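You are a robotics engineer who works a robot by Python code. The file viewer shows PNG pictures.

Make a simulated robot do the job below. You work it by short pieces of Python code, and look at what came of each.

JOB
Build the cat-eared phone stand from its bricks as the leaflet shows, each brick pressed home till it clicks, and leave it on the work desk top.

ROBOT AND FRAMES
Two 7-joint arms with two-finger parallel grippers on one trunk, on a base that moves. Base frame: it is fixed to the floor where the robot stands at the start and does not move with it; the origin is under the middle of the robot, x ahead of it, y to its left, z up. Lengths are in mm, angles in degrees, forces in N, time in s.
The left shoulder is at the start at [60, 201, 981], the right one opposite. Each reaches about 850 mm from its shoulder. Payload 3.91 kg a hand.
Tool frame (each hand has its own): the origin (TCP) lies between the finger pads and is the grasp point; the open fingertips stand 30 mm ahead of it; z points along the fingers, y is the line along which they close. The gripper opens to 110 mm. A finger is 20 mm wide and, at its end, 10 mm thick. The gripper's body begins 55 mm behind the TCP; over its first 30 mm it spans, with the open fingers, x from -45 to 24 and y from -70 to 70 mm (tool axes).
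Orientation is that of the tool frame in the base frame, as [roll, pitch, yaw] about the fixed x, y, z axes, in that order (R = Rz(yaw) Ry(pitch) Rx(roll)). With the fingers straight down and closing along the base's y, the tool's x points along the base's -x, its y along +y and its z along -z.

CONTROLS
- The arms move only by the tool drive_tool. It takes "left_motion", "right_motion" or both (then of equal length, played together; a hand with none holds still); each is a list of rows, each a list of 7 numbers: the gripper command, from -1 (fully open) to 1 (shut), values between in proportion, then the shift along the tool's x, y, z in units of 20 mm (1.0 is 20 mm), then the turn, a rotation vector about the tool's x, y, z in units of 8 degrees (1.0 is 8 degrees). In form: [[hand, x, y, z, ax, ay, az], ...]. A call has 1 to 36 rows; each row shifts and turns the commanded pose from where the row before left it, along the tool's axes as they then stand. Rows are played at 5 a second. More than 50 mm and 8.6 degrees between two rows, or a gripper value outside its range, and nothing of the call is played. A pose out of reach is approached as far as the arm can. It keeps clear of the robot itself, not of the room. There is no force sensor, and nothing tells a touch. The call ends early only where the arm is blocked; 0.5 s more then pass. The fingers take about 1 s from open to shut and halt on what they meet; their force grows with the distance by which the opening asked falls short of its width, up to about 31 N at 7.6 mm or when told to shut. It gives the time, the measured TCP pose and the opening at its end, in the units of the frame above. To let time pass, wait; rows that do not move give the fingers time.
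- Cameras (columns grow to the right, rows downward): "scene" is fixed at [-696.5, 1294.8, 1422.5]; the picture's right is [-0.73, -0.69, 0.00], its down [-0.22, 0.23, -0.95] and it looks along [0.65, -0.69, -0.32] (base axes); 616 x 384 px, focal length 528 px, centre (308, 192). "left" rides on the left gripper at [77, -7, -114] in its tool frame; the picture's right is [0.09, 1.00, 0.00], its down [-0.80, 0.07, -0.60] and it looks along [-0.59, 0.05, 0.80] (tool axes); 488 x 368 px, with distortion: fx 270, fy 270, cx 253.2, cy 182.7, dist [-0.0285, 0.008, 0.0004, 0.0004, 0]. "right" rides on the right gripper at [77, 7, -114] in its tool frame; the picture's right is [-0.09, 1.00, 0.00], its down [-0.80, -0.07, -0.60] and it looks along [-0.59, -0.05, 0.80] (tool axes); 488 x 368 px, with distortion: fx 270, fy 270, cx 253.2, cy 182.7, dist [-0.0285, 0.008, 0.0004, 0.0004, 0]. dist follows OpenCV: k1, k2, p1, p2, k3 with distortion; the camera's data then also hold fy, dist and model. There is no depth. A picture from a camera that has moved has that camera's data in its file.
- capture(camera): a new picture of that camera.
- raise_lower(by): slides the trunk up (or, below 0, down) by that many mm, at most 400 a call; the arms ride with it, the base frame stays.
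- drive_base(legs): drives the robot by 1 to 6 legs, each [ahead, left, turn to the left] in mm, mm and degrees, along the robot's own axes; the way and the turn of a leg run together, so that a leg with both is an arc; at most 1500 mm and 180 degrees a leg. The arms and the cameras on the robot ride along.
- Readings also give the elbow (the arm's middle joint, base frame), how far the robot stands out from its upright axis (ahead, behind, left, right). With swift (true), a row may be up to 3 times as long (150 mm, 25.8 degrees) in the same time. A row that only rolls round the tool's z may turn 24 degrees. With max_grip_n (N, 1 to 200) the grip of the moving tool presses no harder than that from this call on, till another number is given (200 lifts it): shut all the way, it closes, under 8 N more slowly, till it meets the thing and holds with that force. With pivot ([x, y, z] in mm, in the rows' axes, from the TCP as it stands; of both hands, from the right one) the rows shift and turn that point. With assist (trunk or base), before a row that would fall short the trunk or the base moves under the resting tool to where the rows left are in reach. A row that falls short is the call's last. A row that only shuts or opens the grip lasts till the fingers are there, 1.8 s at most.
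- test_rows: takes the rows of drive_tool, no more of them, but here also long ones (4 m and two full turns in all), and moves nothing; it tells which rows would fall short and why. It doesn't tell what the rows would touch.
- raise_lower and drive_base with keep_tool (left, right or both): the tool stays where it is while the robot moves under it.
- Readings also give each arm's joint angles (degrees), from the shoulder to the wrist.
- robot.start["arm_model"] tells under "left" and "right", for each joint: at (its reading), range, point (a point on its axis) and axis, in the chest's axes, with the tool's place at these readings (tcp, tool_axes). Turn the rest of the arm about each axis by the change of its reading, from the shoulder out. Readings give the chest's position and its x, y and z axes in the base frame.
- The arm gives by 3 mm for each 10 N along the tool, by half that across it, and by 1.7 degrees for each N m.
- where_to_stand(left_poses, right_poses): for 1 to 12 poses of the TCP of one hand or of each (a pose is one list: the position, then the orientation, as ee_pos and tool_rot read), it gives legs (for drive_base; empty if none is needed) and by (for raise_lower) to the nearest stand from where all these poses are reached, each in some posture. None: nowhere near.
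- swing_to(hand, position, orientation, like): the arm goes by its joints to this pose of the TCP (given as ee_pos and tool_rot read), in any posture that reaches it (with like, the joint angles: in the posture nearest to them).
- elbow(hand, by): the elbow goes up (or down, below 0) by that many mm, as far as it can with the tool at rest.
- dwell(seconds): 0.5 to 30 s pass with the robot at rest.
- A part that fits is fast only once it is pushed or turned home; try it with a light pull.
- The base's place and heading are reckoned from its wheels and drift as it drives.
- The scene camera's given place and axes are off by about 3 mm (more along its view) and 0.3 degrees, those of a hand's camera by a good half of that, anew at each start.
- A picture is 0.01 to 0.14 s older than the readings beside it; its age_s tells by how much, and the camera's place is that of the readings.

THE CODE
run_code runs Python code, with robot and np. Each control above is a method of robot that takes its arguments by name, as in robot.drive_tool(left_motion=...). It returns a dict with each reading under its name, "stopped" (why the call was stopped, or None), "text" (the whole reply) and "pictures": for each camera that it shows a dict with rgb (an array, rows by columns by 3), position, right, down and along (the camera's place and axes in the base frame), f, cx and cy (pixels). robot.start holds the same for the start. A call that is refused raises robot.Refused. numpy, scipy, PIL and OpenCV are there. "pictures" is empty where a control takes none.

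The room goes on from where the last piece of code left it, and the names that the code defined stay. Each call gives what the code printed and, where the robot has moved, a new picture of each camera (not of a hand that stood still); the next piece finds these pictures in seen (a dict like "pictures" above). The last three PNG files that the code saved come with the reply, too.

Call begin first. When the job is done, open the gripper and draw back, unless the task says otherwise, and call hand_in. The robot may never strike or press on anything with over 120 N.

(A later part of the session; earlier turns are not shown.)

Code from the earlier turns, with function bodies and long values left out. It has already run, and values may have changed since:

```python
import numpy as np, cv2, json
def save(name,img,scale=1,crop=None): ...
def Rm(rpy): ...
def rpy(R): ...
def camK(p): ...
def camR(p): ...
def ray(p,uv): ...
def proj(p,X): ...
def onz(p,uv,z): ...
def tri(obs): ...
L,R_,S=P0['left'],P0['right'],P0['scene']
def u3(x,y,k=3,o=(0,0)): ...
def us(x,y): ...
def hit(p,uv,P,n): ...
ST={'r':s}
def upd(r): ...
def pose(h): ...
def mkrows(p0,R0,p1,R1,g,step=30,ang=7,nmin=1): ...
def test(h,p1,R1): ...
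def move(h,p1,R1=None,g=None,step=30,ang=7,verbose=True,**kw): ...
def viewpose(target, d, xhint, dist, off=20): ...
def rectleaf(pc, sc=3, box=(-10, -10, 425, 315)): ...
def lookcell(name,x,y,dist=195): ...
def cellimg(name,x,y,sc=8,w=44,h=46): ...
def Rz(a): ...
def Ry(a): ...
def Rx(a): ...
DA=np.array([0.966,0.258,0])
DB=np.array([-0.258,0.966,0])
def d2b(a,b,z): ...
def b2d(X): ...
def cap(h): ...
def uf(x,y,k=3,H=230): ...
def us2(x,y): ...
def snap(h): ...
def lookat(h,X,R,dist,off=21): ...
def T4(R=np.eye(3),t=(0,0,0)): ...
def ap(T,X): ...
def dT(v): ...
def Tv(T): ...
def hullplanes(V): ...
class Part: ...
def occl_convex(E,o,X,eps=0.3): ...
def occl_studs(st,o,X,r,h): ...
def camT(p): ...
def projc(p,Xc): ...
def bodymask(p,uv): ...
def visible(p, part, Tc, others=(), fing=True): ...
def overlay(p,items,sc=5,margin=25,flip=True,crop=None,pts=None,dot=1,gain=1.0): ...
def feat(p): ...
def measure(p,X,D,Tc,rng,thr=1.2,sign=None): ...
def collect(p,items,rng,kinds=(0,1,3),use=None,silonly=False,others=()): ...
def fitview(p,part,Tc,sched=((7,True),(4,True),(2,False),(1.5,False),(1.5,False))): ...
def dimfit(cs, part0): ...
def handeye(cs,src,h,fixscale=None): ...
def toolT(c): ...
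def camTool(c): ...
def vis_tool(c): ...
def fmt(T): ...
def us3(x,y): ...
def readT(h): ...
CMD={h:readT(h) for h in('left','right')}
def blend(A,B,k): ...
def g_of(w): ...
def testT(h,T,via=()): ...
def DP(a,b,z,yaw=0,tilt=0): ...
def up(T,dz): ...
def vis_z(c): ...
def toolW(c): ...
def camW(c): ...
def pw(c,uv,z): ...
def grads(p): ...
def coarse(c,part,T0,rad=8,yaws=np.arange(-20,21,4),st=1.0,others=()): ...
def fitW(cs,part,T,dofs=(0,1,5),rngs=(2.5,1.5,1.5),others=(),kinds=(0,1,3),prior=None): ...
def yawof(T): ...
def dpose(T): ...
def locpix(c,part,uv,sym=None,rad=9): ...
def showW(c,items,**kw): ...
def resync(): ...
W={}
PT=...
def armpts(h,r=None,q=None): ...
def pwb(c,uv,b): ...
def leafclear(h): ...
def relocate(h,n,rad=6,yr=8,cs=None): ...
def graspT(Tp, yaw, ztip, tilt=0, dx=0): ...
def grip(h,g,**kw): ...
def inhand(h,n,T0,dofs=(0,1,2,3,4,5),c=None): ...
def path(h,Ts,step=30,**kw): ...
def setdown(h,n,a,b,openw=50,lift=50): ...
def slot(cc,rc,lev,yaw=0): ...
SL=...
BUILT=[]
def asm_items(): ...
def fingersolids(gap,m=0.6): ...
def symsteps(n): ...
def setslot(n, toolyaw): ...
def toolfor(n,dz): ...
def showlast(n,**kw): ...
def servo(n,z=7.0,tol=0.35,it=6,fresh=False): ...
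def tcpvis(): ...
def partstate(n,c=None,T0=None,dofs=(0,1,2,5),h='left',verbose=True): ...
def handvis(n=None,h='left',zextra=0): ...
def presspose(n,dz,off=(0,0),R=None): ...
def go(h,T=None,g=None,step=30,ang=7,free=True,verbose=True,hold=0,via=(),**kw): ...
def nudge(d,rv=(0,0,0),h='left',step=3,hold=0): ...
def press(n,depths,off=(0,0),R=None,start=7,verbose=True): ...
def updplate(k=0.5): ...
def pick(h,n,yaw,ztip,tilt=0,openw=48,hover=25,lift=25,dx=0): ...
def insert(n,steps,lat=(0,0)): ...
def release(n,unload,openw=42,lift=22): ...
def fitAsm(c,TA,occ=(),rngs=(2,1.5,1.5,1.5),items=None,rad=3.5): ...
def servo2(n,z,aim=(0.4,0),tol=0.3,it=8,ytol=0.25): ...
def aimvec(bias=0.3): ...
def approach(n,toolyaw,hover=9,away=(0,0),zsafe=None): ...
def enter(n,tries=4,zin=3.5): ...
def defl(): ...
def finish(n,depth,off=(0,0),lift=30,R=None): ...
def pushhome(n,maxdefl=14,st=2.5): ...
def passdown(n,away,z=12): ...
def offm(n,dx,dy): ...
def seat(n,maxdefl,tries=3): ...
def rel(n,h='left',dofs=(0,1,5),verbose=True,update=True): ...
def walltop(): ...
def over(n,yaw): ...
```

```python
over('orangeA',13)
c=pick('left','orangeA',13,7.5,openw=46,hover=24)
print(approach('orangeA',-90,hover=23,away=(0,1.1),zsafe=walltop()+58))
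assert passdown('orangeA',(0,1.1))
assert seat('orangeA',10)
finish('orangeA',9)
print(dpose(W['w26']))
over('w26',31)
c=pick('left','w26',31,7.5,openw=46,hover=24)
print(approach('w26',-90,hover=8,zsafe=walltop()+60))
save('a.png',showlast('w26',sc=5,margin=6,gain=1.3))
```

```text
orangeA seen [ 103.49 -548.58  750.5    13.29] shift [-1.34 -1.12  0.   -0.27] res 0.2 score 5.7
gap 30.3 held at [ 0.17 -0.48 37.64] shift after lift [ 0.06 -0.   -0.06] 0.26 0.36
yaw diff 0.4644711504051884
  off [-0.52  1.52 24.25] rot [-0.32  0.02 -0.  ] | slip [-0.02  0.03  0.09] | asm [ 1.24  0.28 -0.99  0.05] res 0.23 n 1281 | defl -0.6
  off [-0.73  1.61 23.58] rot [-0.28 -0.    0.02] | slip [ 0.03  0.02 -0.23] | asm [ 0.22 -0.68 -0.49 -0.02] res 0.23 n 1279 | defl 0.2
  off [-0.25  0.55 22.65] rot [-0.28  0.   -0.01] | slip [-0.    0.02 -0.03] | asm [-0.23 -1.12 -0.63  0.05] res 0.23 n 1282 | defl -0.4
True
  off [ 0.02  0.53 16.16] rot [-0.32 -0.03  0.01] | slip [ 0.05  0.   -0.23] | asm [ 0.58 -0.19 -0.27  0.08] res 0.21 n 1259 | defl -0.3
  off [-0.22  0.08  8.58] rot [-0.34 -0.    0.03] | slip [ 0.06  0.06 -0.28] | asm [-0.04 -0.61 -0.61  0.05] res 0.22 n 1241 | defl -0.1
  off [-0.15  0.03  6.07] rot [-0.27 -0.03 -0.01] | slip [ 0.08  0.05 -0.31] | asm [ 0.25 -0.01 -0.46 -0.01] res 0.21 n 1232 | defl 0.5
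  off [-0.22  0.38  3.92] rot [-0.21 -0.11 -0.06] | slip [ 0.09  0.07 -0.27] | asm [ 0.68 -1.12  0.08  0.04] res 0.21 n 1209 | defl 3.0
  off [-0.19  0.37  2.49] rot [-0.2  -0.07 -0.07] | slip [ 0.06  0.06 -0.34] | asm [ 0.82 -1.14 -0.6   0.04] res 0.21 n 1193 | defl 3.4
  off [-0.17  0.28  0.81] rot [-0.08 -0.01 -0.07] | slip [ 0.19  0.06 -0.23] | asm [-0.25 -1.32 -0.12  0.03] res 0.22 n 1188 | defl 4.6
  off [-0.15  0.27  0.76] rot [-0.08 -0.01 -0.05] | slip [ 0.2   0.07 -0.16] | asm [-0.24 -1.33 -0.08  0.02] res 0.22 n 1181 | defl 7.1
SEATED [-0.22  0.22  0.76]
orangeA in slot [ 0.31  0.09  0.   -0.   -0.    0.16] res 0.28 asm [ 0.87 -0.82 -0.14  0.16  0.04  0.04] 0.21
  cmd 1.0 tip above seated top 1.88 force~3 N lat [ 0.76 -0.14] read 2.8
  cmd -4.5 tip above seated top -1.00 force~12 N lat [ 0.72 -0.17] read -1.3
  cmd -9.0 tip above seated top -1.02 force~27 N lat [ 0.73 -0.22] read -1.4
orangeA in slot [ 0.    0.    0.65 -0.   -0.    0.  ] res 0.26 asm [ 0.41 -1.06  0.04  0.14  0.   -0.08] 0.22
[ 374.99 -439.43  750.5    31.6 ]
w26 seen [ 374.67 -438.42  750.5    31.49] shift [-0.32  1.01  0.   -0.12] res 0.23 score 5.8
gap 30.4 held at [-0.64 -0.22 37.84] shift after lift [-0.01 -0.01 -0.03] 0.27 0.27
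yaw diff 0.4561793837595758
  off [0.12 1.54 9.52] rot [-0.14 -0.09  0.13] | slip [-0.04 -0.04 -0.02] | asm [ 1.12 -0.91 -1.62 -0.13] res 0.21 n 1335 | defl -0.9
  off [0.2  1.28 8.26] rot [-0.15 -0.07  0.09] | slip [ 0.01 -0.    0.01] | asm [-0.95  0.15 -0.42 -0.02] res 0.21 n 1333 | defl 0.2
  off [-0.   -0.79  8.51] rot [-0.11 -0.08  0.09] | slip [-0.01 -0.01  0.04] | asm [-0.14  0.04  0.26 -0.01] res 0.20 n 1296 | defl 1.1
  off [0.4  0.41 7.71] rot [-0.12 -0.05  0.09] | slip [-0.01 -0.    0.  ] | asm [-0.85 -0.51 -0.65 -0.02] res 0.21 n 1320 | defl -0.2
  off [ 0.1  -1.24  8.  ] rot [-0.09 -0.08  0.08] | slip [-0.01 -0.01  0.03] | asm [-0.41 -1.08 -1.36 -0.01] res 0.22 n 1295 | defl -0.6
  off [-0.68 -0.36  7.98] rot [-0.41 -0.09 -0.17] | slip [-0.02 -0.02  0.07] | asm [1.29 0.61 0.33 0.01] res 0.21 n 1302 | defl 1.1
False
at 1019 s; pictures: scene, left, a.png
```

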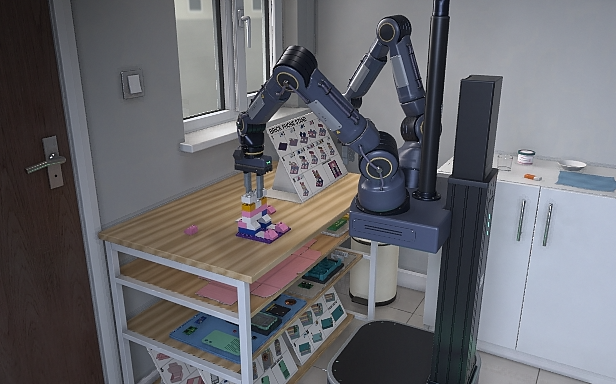

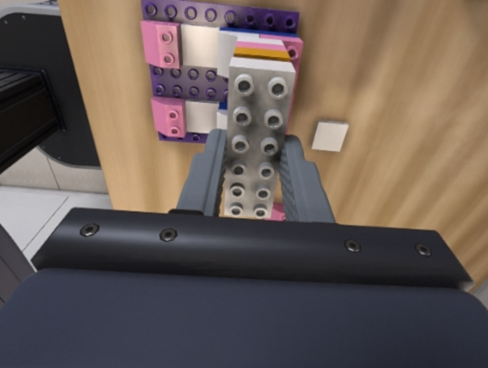

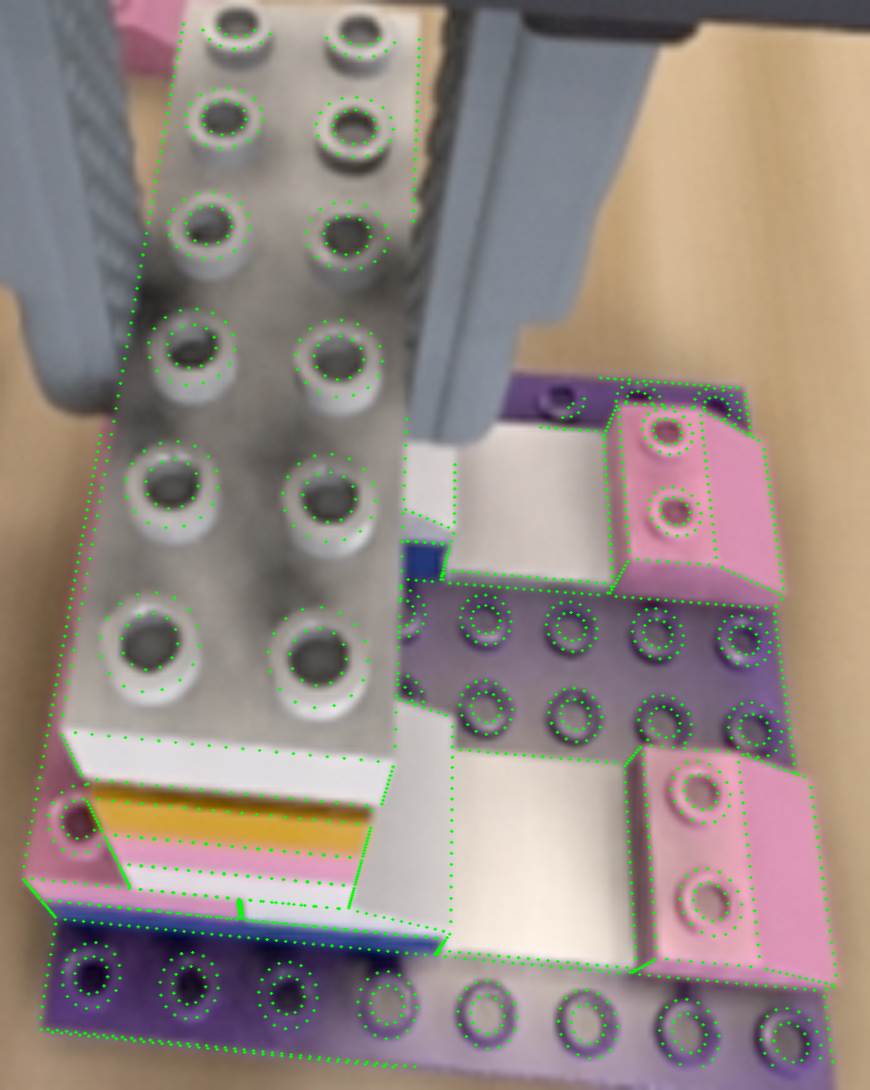

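```python
ok=seat('w26',9)
```

```text
off [0.46 0.1  5.34] rot [-0.32 -0.05 -0.14] | slip [-0.   -0.01  0.05] | asm [-0.48 -0.21 -0.12 -0.02] res 0.21 n 1324 | defl 0.3
  off [-0.44 -0.65  5.28] rot [-0.34 -0.08 -0.14] | slip [-0.01 -0.02  0.07] | asm [-0.83 -0.31 -0.27 -0.01] res 0.21 n 1298 | defl 0.2
  off [-0.43 -0.63  5.29] rot [-0.35 -0.07 -0.14] | slip [-0.01 -0.02  0.06] | asm [-0.84 -0.39 -0.27 -0.01] res 0.21 n 1300 | defl 0.2
  off [-0.03  0.78  4.44] rot [-0.41 -0.07 -0.14] | slip [ 0.01 -0.03  0.05] | asm [-0.68  0.76 -0.46 -0.02] res 0.21 n 1319 | defl -0.9
  off [ 0.42 -0.7   6.12] rot [-0.35 -0.08 -0.16] | slip [-0.    0.    0.04] | asm [-0.94 -0.51  0.6   0.01] res 0.21 n 1303 | defl 1.1
  off [-0.11  0.14  3.46] rot [-0.3  -0.11 -0.04] | slip [ 0.   -0.02  0.06] | asm [-0.64 -0.14 -0.46 -0.07] res 0.21 n 1311 | defl 1.5
  off [-0.09  0.16  3.16] rot [-0.23 -0.16 -0.03] | slip [ 0.01 -0.03  0.05] | asm [-0.68 -0.23 -0.53 -0.08] res 0.21 n 1320 | defl 3.6
  off [-0.07  0.15  3.03] rot [-0.23 -0.12 -0.03] | slip [-0.   -0.03  0.07] | asm [-0.31 -0.39 -0.17 -0.08] res 0.22 n 1315 | defl 6.4
  off [-0.05  0.14  2.86] rot [-0.19 -0.17 -0.04] | slip [ 0.01 -0.03  0.05] | asm [-0.21 -0.96  0.38 -0.06] res 0.22 n 1315 | defl 9.2
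NOT SEATED [-0.09  0.12  2.86]
at 1024 s; pictures: scene, left
```

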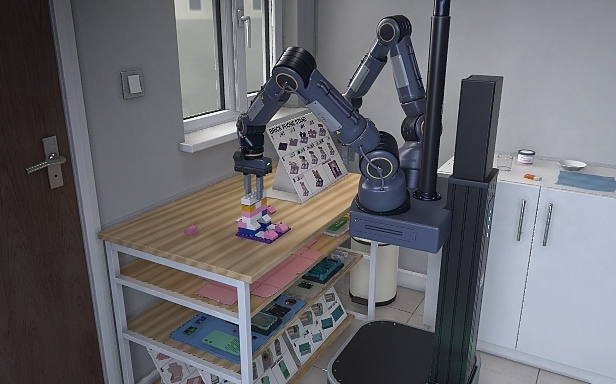

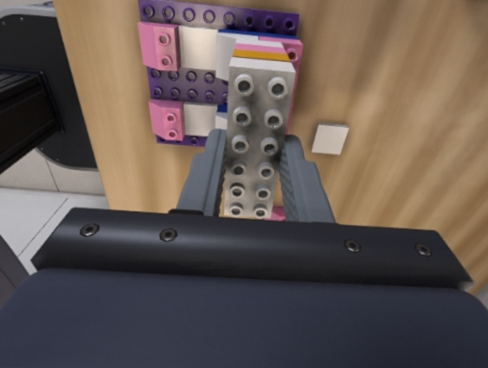

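```python
release('w26',defl()-0.5,lift=30)
partstate('w26',T0=up(SL['w26'],2.8),dofs=(0,1,5));updplate();grip('left',1)
o=press('w26',[3,-3,-7,-10,-13,-16],start=9)
```

```text
w26 in slot [-0.03 -0.05  2.8   0.   -0.    0.01] res 0.19 asm [-0.5  -0.89 -0.15  0.27  0.01 -0.16] 0.22
  cmd 3.0 tip above seated top 2.81 force~0 N lat [0.23 0.63] read 3.9
  cmd -3.0 tip above seated top 2.42 force~18 N lat [0.2  0.51] read 3.5
  cmd -7.0 tip above seated top 2.35 force~31 N lat [0.34 0.47] read 3.4
  cmd -10.0 tip above seated top 2.13 force~40 N lat [0.23 0.37] read 2.5
  cmd -13.0 tip above seated top -0.50 force~42 N lat [0.17 0.53] read -1.0
  cmd -16.0 tip above seated top -0.56 force~51 N lat [0.19 0.51] read -1.0
at 1035 s; pictures: scene, left
```

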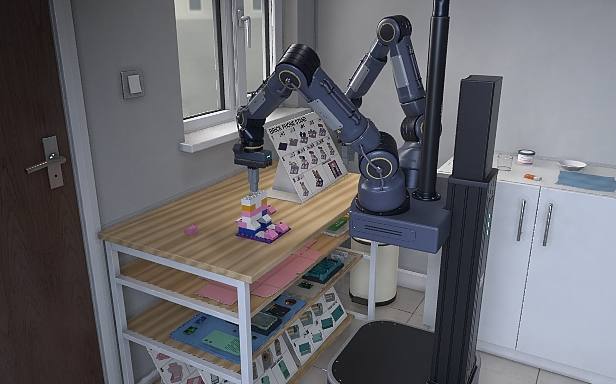

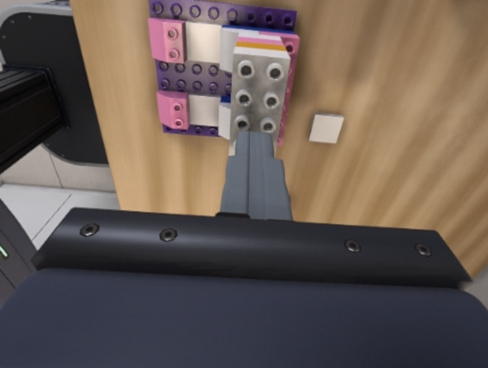

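```python
BUILT.append('w26')
o=press('w26',[1,-6,-12],off=(32,0));o=press('w26',[1,-6,-12],off=(-32,0))
go('left',up(CMD['left'],30),g=g_of(48),step=10,hold=2,verbose=False);partstate('w26',dofs=(2,3,4));updplate()
over('tileA',0)
c=pick('left','tileA',0,1.4,openw=46,hover=22)
print(approach('tileA',-90,hover=8,zsafe=walltop()+55))
save('a.png',showlast('tileA',sc=5,margin=6,gain=1.3))
```

```text
cmd 1.0 tip above seated top 0.68 force~0 N lat [0.12 0.  ] read 0.1
  cmd -6.0 tip above seated top -0.87 force~17 N lat [-0.35  0.1 ] read -0.4
  cmd -12.0 tip above seated top -0.94 force~37 N lat [-0.38  0.07] read -0.5
  cmd 1.0 tip above seated top 0.45 force~0 N lat [-0.1  -0.65] read 0.2
  cmd -6.0 tip above seated top -0.96 force~17 N lat [ 0.7  -0.35] read -0.2
  cmd -12.0 tip above seated top -0.85 force~37 N lat [ 0.69 -0.35] read -0.3
w26 in slot [ 0.    0.   -0.4   0.18 -0.14  0.  ] res 0.15 asm [ 0.75 -0.49 -0.11  0.27 -0.04 -0.13] 0.23
tileA seen [ 263.42 -333.18  750.5    -0.21] shift [-0.26 -0.86  0.   -0.26] res 0.13 score 5.9
gap 31.0 held at [-0.58 -0.37 32.03] shift after lift [ 0.03 -0.05 -0.31] 0.17 0.2
yaw diff 0.8358979780307436
  off [-0.31  0.81  9.78] rot [-0.2  -0.16  0.11] | slip [0.15 0.02 0.13] | asm [ 0.05  0.32 -0.1  -0.07] res 0.22 n 1569 | defl 0.5
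  off [-0.08 -0.26  8.37] rot [-0.18 -0.17  0.12] | slip [-0.   -0.02  0.03] | asm [-0.53 -0.17 -0.04 -0.11] res 0.21 n 1543 | defl 0.5
True
at 1063 s; pictures: scene, left, a.png
```

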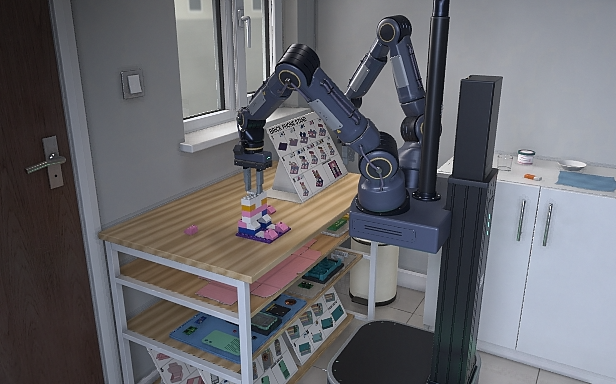

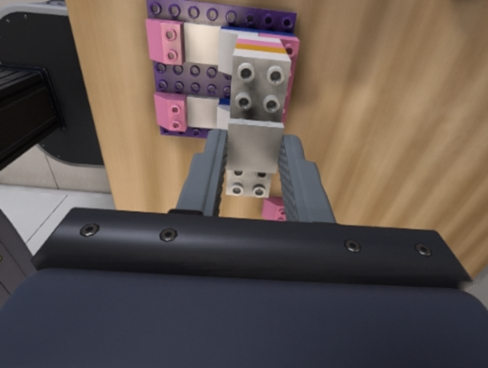

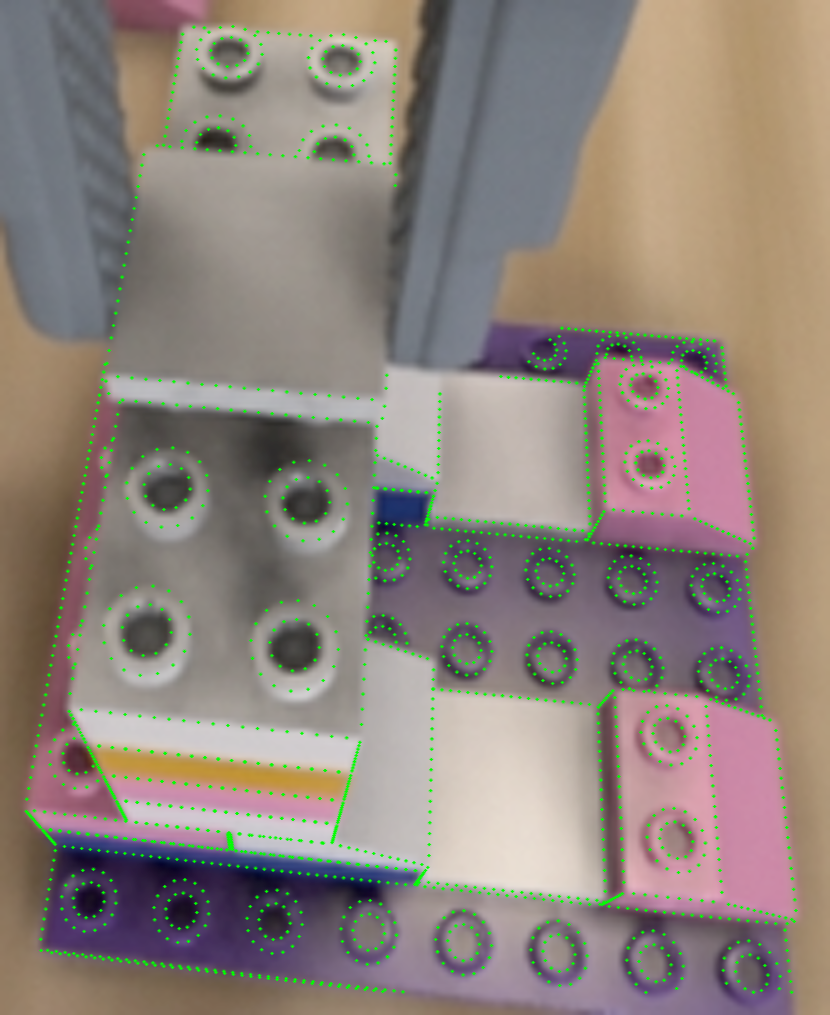

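```python
_av=aimvec
aimvec=lambda bias=0.3:_av(bias+0.3)
ok=seat('tileA',6.5)
aimvec=_av
assert ok
finish('tileA',9)
over('psD',0)
c=pick('left','psD',0,7.5,openw=46,hover=24)
print(approach('psD',-90,hover=9.5,away=(0,-0.7),zsafe=walltop()+58))
save('a.png',showlast('psD',sc=5,margin=6,gain=1.3))
```

```text
off [-0.41  0.28  5.95] rot [-0.19 -0.18  0.12] | slip [ 0.04 -0.1   0.18] | asm [ 0.21 -0.02 -0.32 -0.09] res 0.22 n 1558 | defl 0.6
  off [ 0.1  -0.81  5.07] rot [-0.16 -0.18  0.11] | slip [ 0.03 -0.01 -0.01] | asm [ 0.53 -0.4   0.19 -0.09] res 0.22 n 1547 | defl 0.7
  off [ 0.85 -0.58  4.35] rot [-0.12 -0.11  0.14] | slip [ 0.06 -0.09  0.25] | asm [ 0.47 -0.82  0.52 -0.11] res 0.22 n 1552 | defl 3.4
 landed off, retry
  off [ 1.07 -0.95  7.73] rot [-0.17 -0.22  0.13] | slip [-0.   -0.14  0.24] | asm [ 0.18 -0.55 -0.59 -0.1 ] res 0.21 n 1534 | defl 0.1
  off [ 0.65 -0.19  5.96] rot [-0.19 -0.17  0.12] | slip [ 0.04 -0.01  0.18] | asm [-0.12 -0.26 -0.52 -0.1 ] res 0.22 n 1557 | defl 0.2
  off [-0.8  -0.09  5.11] rot [-0.18 -0.18  0.11] | slip [ 0.07 -0.03  0.27] | asm [-0.12 -0.75 -0.5  -0.05] res 0.22 n 1567 | defl -0.2
  off [ 0.62 -0.53  5.42] rot [-0.17 -0.18  0.13] | slip [ 0.03 -0.08  0.05] | asm [ 0.36 -0.14  0.47 -0.12] res 0.21 n 1562 | defl 1.1
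  off [-0.74 -0.34  5.66] rot [-0.17 -0.2   0.11] | slip [ 0.04 -0.06  0.2 ] | asm [ 0.52 -0.32 -0.31 -0.1 ] res 0.21 n 1563 | defl 0.6
  off [-0.15 -0.21  3.45] rot [-0.15 -0.23  0.04] | slip [-0.   -0.1   0.23] | asm [-0.38 -1.71  0.04  0.  ] res 0.22 n 1563 | defl 2.4
  off [-0.13 -0.21  3.  ] rot [-0.09 -0.26  0.04] | slip [-0.   -0.06  0.24] | asm [-0.29 -1.79  0.09 -0.  ] res 0.23 n 1563 | defl 4.5
  off [-0.09 -0.24  0.16] rot [-0.09 -0.19  0.03] | slip [ 0.07 -0.08  0.1 ] | asm [-0.69 -1.28  0.06 -0.  ] res 0.21 n 1563 | defl 4.1
  off [-0.09 -0.25  0.13] rot [-0.12 -0.17  0.03] | slip [ 0.08 -0.03  0.14] | asm [-0.67 -1.24  0.06  0.  ] res 0.22 n 1563 | defl 6.6
SEATED [-0.02 -0.27  0.13]
tileA in slot [ 0.17  0.05  0.   -0.   -0.    0.25] res 0.14 asm [ 0.46 -1.03  0.27  0.18 -0.07 -0.43] 0.22
  cmd 1.0 tip above seated top 0.65 force~0 N lat [ 0.04 -0.23] read 1.0
  cmd -4.5 tip above seated top -0.33 force~14 N lat [-0.06 -0.39] read -0.7
  cmd -9.0 tip above seated top -0.45 force~28 N lat [-0.07 -0.41] read -0.9
tileA in slot [ 0.   -0.    0.49 -0.   -0.   -0.  ] res 0.16 asm [ 0.39 -0.42  0.09  0.18 -0.01 -0.16] 0.22
psD seen [ 225.54 -449.76  750.5   -89.75] shift [0.04 0.25 0.   0.3 ] res 0.19 score 5.7
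gap 30.3 held at [ 0.14 -0.43 37.78] shift after lift [-0.02 -0.05  0.06] 0.23 0.27
yaw diff 0.2276825053438074
  off [0.97 0.35 9.69] rot [-0.21  0.11  0.55] | slip [ 0.01 -0.01  0.12] | asm [-0.53 -0.26  0.59 -0.38] res 0.21 n 858 | defl -0.3
  off [-0.15 -0.43 10.18] rot [-0.26  0.08 -0.03] | slip [ 0.   -0.02  0.03] | asm [ 0.26 -0.34  0.1   0.01] res 0.23 n 863 | defl -0.2
  off [-0.02 -0.37 10.2 ] rot [-0.25  0.11  0.01] | slip [ 0.   -0.02  0.02] | asm [ 0.29 -0.32  0.17 -0.03] res 0.23 n 861 | defl 0.4
  off [ 0.5  -1.72  9.08] rot [-0.23  0.13 -0.  ] | slip [0.01 0.01 0.01] | asm [ 0.83 -0.97  0.05 -0.03] res 0.22 n 840 | defl -0.3
  off [ 0.13 -1.06  9.3 ] rot [-0.24  0.13  0.03] | slip [ 0.03 -0.   -0.08] | asm [ 0.03 -0.31  0.56 -0.03] res 0.23 n 850 | defl 0.1
True
at 1098 s; pictures: scene, left, a.png
```

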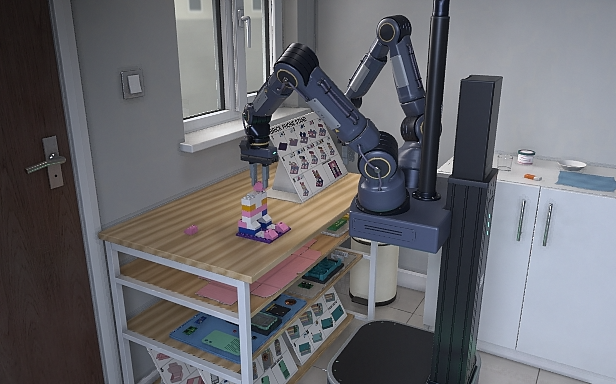

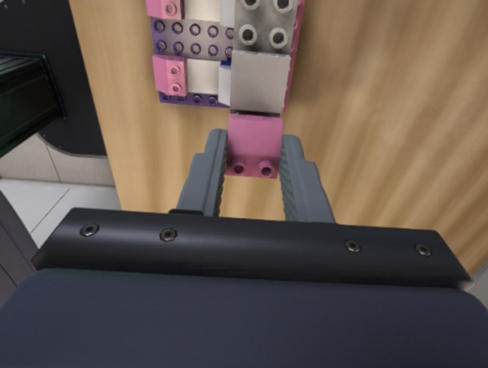

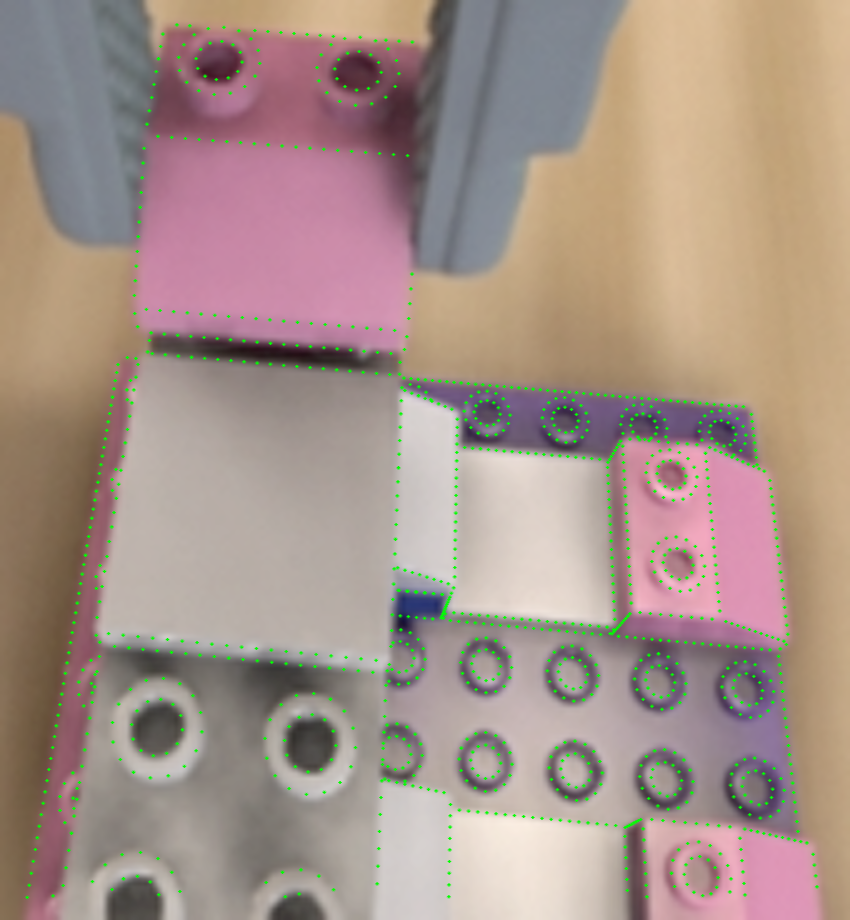

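```python
assert seat('psD',10)
finish('psD',8,off=(0,5))
over('psC',0)
c=pick('left','psC',0,7.5,openw=46,hover=24)
print(approach('psC',-90,hover=9.5,away=(0,0.8),zsafe=walltop()+58))
save('a.png',showlast('psC',sc=5,margin=6,gain=1.3))
```

```text
off [-0.26 -0.6   5.71] rot [-0.22  0.11  0.01] | slip [-0.    0.12 -0.07] | asm [ 0.05  0.06  1.05 -0.  ] res 0.21 n 855 | defl 0.7
  off [-0.47 -0.45  5.74] rot [-0.22  0.1  -0.01] | slip [ 0.03  0.12 -0.09] | asm [0.09 0.01 1.03 0.01] res 0.20 n 859 | defl 0.7
  off [-0.45 -0.45  5.81] rot [-0.21  0.09 -0.01] | slip [ 0.03  0.12 -0.03] | asm [0.06 0.01 1.06 0.01] res 0.20 n 856 | defl 0.8
  off [ 0.46 -0.19  6.11] rot [-0.2   0.11  0.01] | slip [-0.01  0.12 -0.03] | asm [ 0.08 -1.16 -0.03 -0.05] res 0.22 n 852 | defl 0.4
  off [0.02 0.44 5.13] rot [-0.25  0.1  -0.02] | slip [ 0.06  0.09 -0.18] | asm [0.34 0.38 0.12 0.04] res 0.22 n 854 | defl 0.1
  off [-0.12  0.15  3.65] rot [-0.18  0.07 -0.08] | slip [ 0.    0.07 -0.1 ] | asm [ 0.19 -1.05  0.53  0.03] res 0.22 n 850 | defl 2.2
  off [-0.12  0.15  3.36] rot [-0.14  0.03 -0.07] | slip [ 0.05  0.06 -0.11] | asm [ 0.13 -1.06  0.47  0.08] res 0.22 n 859 | defl 4.3
  off [-0.07  0.12  0.89] rot [-0.12  0.11 -0.04] | slip [ 0.01  0.08 -0.21] | asm [0.5  0.   0.23 0.13] res 0.20 n 846 | defl 4.0
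  off [-0.07  0.11  0.44] rot [-0.11  0.06 -0.04] | slip [ 0.06  0.13 -0.15] | asm [0.49 0.02 0.24 0.14] res 0.21 n 845 | defl 6.1
  off [-0.06  0.11  0.4 ] rot [-0.1   0.06 -0.02] | slip [ 0.04  0.12 -0.11] | asm [ 0.49 -0.06  0.27  0.12] res 0.21 n 844 | defl 8.6
SEATED [-0.08  0.09  0.4 ]
psD in slot [-0.03  0.02 -0.    0.   -0.    0.15] res 0.25 asm [ 0.48 -0.84  0.58  0.04 -0.06  0.13] 0.23
  cmd 1.0 tip above seated top 1.15 force~0 N lat [-0.41  0.2 ] read 2.3
  cmd -4.0 tip above seated top -1.02 force~10 N lat [-1.05  0.69] read -1.1
  cmd -8.0 tip above seated top -1.09 force~23 N lat [-1.08  0.66] read -1.2
psD in slot [ 0.   -0.    0.12 -0.   -0.    0.  ] res 0.22 asm [ 0.52 -0.33  0.3   0.05 -0.06  0.17] 0.23
psC seen [ 352.24 -178.75  750.5    89.62] shift [ 2.23 -1.01  0.   -0.69] res 0.18 score 4.5
gap 30.4 held at [ 0.21 -0.29 37.39] shift after lift [-0.05 -0.03 -0.21] 0.28 0.23
yaw diff 0.28046655195822723
  off [-1.14  1.53 10.22] rot [-0.45 -0.22  0.22] | slip [-0.02 -0.06  0.56] | asm [ 0.34 -1.75 -0.07  0.23] res 0.22 n 1409 | defl -0.0
  off [0.08 1.08 9.38] rot [-0.45 -0.24  0.18] | slip [-0.01  0.   -0.02] | asm [0.25 0.26 0.15 0.18] res 0.22 n 1413 | defl -0.1
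  off [0.09 1.17 9.47] rot [-0.45 -0.27  0.19] | slip [ 0.01 -0.   -0.06] | asm [0.13 0.17 0.18 0.22] res 0.22 n 1418 | defl -0.0
  off [-0.7   0.54  9.68] rot [-0.45 -0.27  0.2 ] | slip [0.05 0.01 0.09] | asm [ 1.21 -0.2  -0.74  0.23] res 0.22 n 1423 | defl -0.7
  off [-0.    0.18 10.02] rot [-0.46 -0.27  0.18] | slip [-0.02  0.01 -0.12] | asm [ 0.35 -0.14  0.57  0.2 ] res 0.22 n 1426 | defl 0.9
True
at 1132 s; pictures: scene, left, a.png
```

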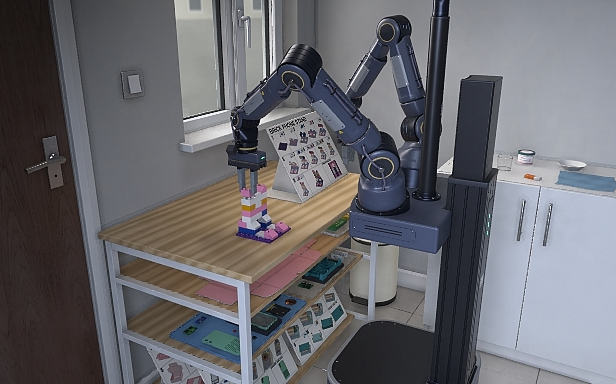

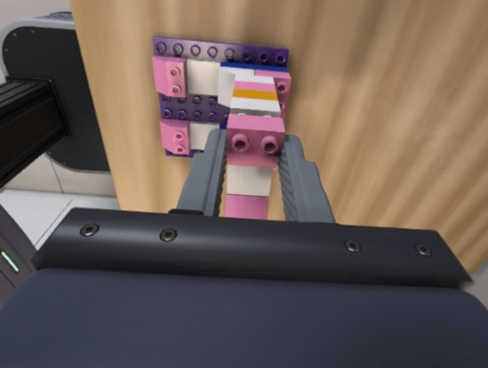

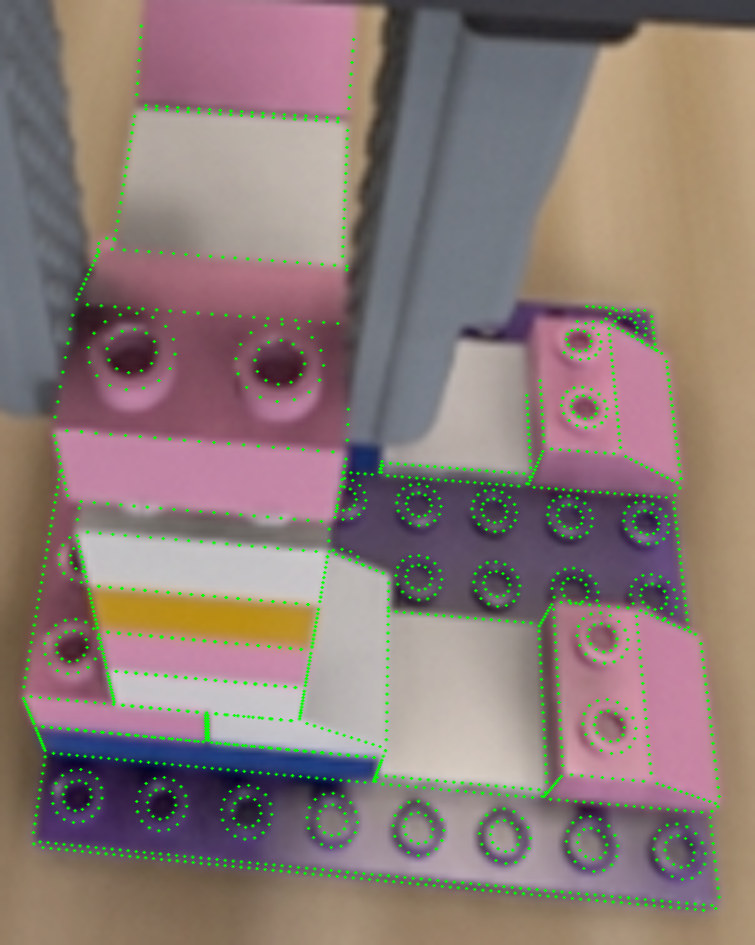

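```python
nudge(DB*0.4,hold=1);rel('psC',update=False)
assert seat('psC',10)
finish('psC',8,off=(0,5))
print(len(BUILT),BUILT)
```

```text
off [-0.07  0.27 10.08] rot [-0.46 -0.27  0.19] | slip [ 0.03 -0.01  0.13] | asm [ 0.38 -0.13  0.47  0.2 ] res 0.22 n 1430 | defl 0.9
  off [0.51 1.04 4.64] rot [-0.45 -0.26  0.19] | slip [0.05 0.02 0.28] | asm [ 0.34 -0.68 -0.72  0.16] res 0.22 n 1408 | defl -1.3
  off [-0.02 -0.25  6.08] rot [-0.42 -0.24 -0.32] | slip [-0.02 -0.   -0.08] | asm [-0.1   0.18 -0.13  0.01] res 0.22 n 1414 | defl 0.2
  off [-0.13  0.03  3.56] rot [-0.38 -0.26 -0.08] | slip [-0.03 -0.03 -0.16] | asm [ 0.58  0.46  0.08 -0.11] res 0.22 n 1403 | defl 2.0
  off [-0.14  0.01  3.23] rot [-0.27 -0.43 -0.07] | slip [-0.01 -0.04 -0.08] | asm [ 0.35  0.41 -0.39 -0.09] res 0.22 n 1401 | defl 3.6
  off [-0.07  0.    1.56] rot [-0.24 -0.4  -0.09] | slip [-0.04  0.06 -0.11] | asm [ 0.44  0.4   0.13 -0.07] res 0.23 n 1394 | defl 5.0
  off [-0.15  0.1   0.47] rot [-0.28 -0.42 -0.06] | slip [ 0.07 -0.05  0.19] | asm [ 1.32 -0.04 -0.51 -0.09] res 0.22 n 1396 | defl 5.8
  off [-0.15  0.09  0.38] rot [-0.29 -0.32 -0.05] | slip [ 0.02 -0.05  0.01] | asm [ 1.26 -0.02 -0.53 -0.1 ] res 0.23 n 1399 | defl 8.2
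SEATED [-0.16  0.05  0.38]
psC in slot [ 0.04 -0.23  0.   -0.   -0.    0.51] res 0.21 asm [ 1.24 -0.51 -0.59  0.23 -0.05 -0.01] 0.21
  cmd 1.0 tip above seated top 1.28 force~1 N lat [ 0.76 -0.22] read 1.6
  cmd -4.0 tip above seated top -1.08 force~10 N lat [ 0.33 -0.74] read -0.4
  cmd -8.0 tip above seated top -1.04 force~23 N lat [ 0.32 -0.77] read -0.5
psC in slot [ 0.   -0.    0.75 -0.   -0.   -0.  ] res 0.21 asm [-1.41 -0.01 -0.47  0.28  0.03 -0.05] 0.22
20 ['tileB', 'tileC', 'blueB', 'blueA', 'psA', 'psB', 'p26', 'wsA', 'wsB', 'w24', 'b22', 'p24', 'p22', 'orangeB', 'w22', 'orangeA', 'w26', 'tileA', 'psD', 'psC']
at 1147 s; pictures: scene, left
```

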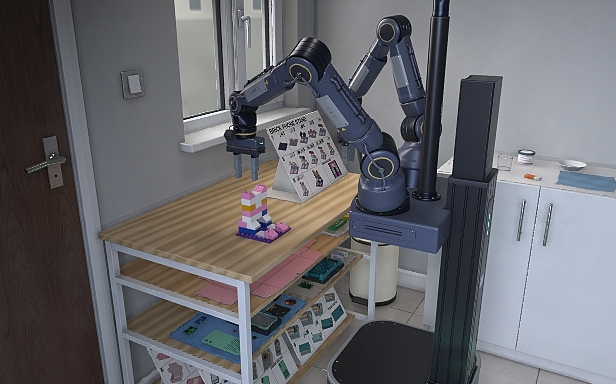

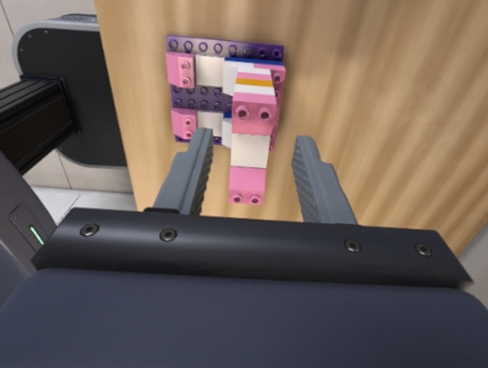

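```python
def vT(h,tgt,d,dist,off=19):
    dv=DA*d[0]+DB*d[1]+np.array([0,0,d[2]])
    p,R=viewpose(d2b(*tgt),dv,[0,0,-1],dist,off);return T4(R,p)
Tl=vT('left',(145,-290,815),(0.1,-0.95,-0.3),290)
print(b2d(Tl[:3,3]))
path('left',[DP(175,-200,980,-90),up(Tl,130),Tl],g=-1,step=25)
cl=snap('left')
Tr=vT('right',(150,-290,815),(0.6,0.72,-0.33),320)
print(b2d(Tr[:3,3]))
path('right',[DP(30,-600,930,20),up(Tr,50),Tr],g=-1,step=25)
cr=snap('right')
for c_,nm in((cl,'a.png'),(cr,'b.png')):
    Ac,v,ea,na=fitAsm(c_,W['plate']);print(v,ea,na)
    its=[(q,Ac@S_) for q,S_ in asm_items()]
    save(nm,np.hstack([overlay(c_,its,sc=5,margin=8,dot=0,gain=1.25),overlay(c_,its,sc=5,margin=8,gain=1.25)]))
```

```text
[ 130.39 -151.48  896.14]
left desk [ 130.17 -151.19  895.7 ] err [-0.28  0.22 -0.44  0.13 -0.46  0.28] gap 110.0
[  44.56 -416.4   910.82]
right desk [  43.35 -417.37  910.5 ] err [-0.92 -1.25 -0.32 -0.    0.   -0.15] gap 110.2
[-0.26  1.37  0.    0.18  0.16 -0.14] 0.26155054746846856 1798
[-1.19 -2.59  0.58 -0.04 -0.05 -0.46] 0.29027935021055945 2321
at 1155 s; pictures: scene, right, left, a.png, b.png
```

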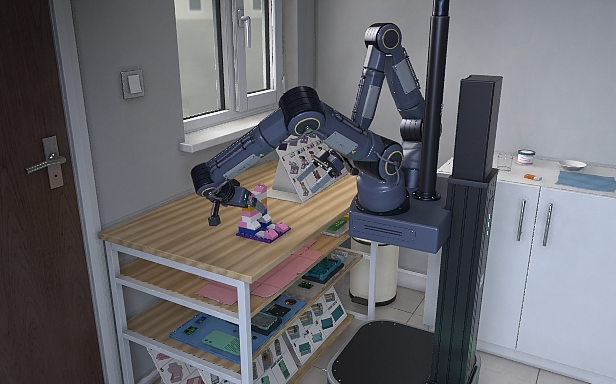

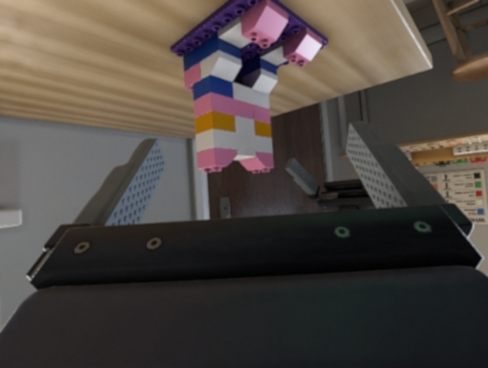

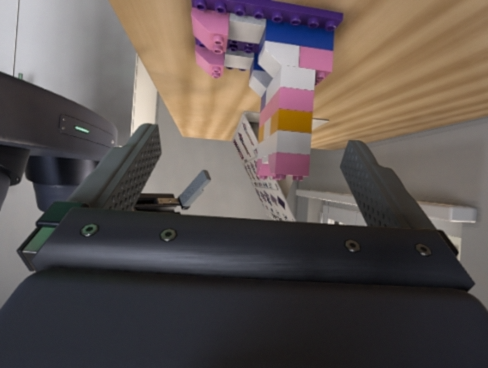

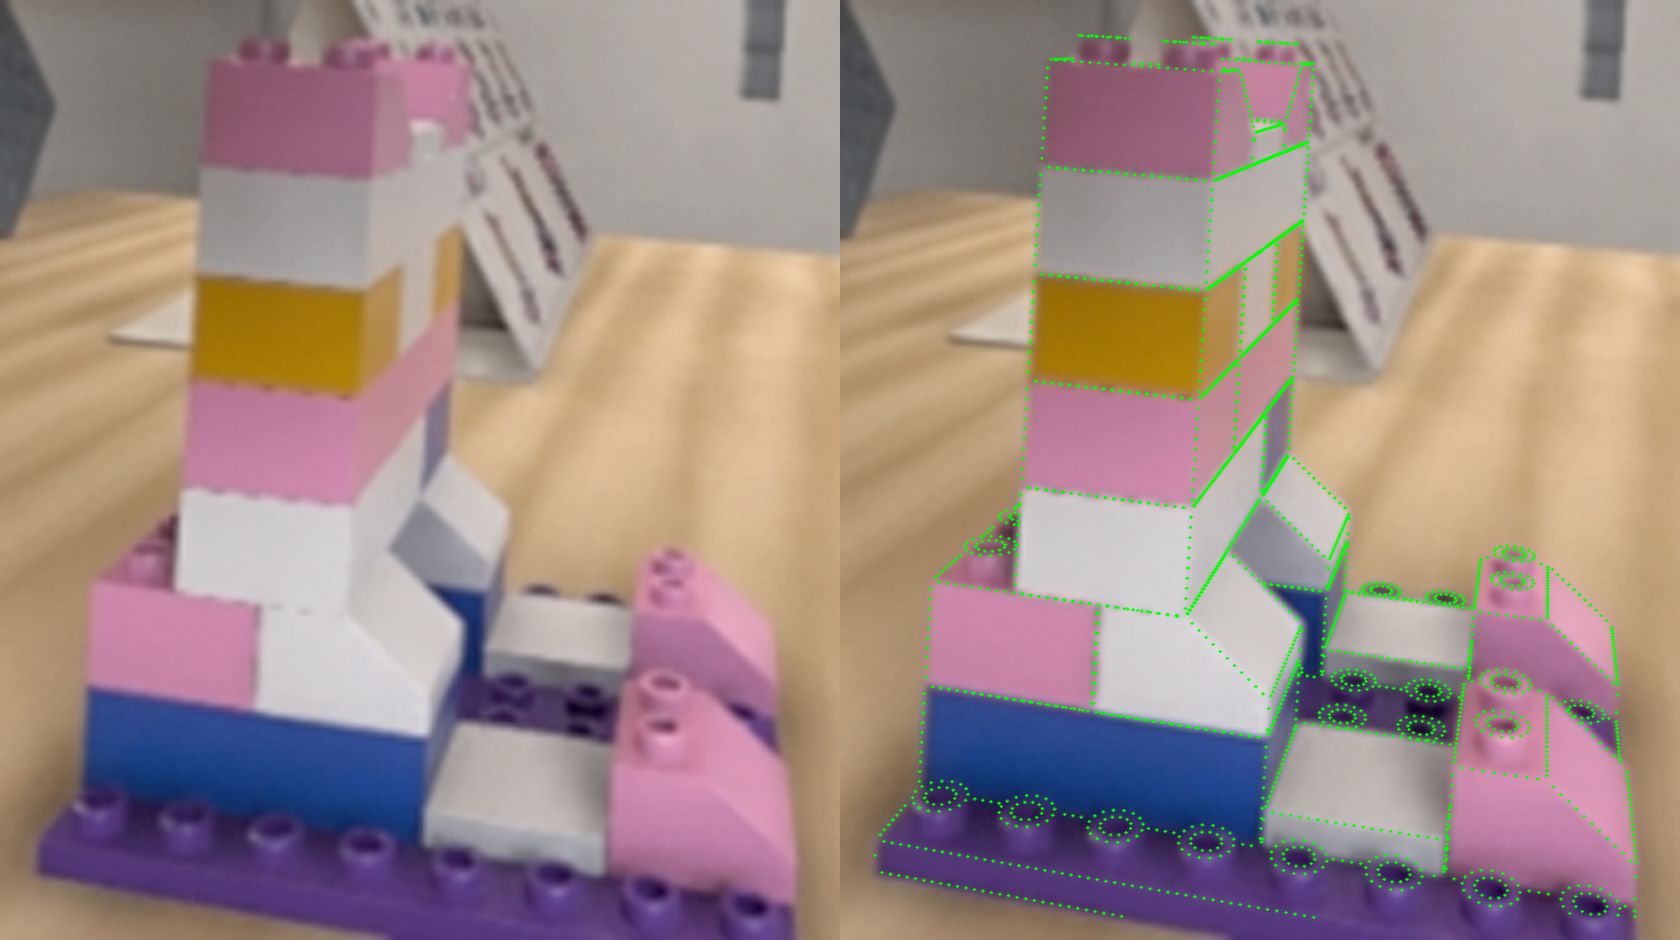

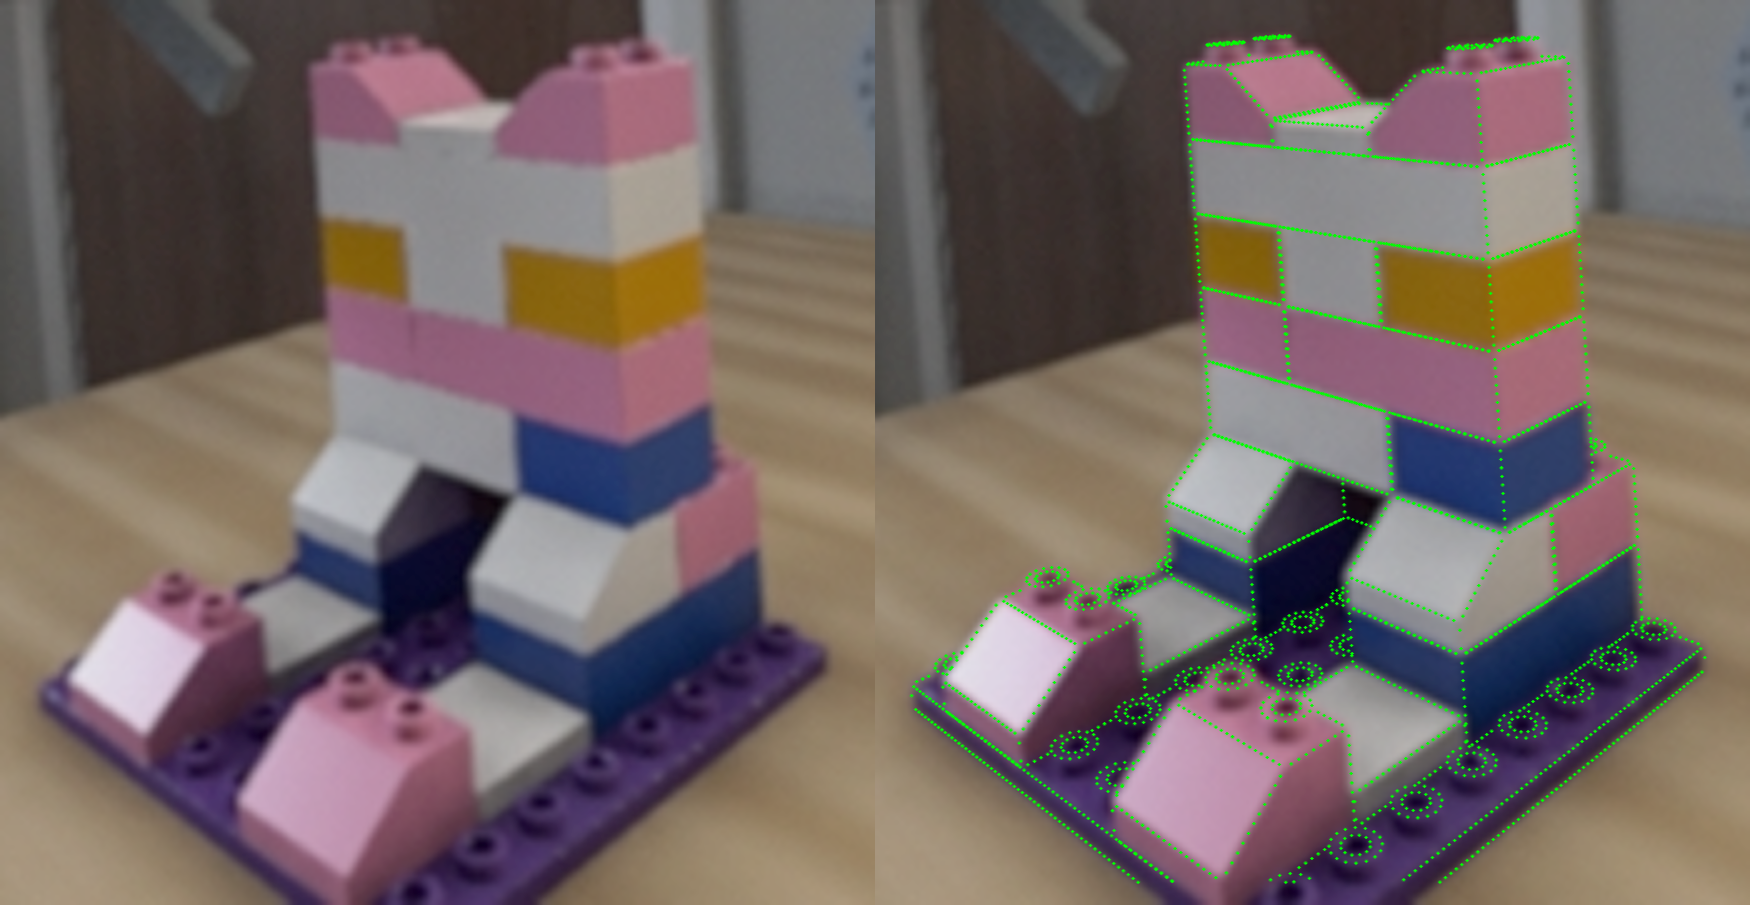

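```python
path('right',[up(Tr,60),DP(20,-620,1000,20),DP(20,-740,1060,0)],step=25)
Tb=Tl.copy();Tb[:3,3]+=DB*30
path('left',[up(Tb,140),DP(100,-170,1060,-45),DP(30,-200,1080,0)],step=25)
robot.dwell(seconds=2)
sc=cap('scene')
save('a.png',np.vstack([S['rgb'][90:384,90:400],sc['rgb'][90:384,90:400]]),2.4)
save('b.png',np.hstack([S['rgb'][100:210,255:355],sc['rgb'][100:210,255:355]]),7)
print(ST['r']['left_finger_gap'],ST['r']['right_finger_gap'],dpose(W['plate']))
```

```text
right desk [  19.98 -740.85 1059.4 ] err [ 0.26 -1.02 -0.6   0.37 -0.21 -0.1 ] gap 110.2
left desk [  29.57 -199.67 1079.8 ] err [-0.48  0.16 -0.2   0.1   0.03  0.  ] gap 110.0
110.0 110.2 [ 148.48 -292.53  751.4     0.3 ]
at 1167 s; pictures: scene, right, left, a.png, b.png
```

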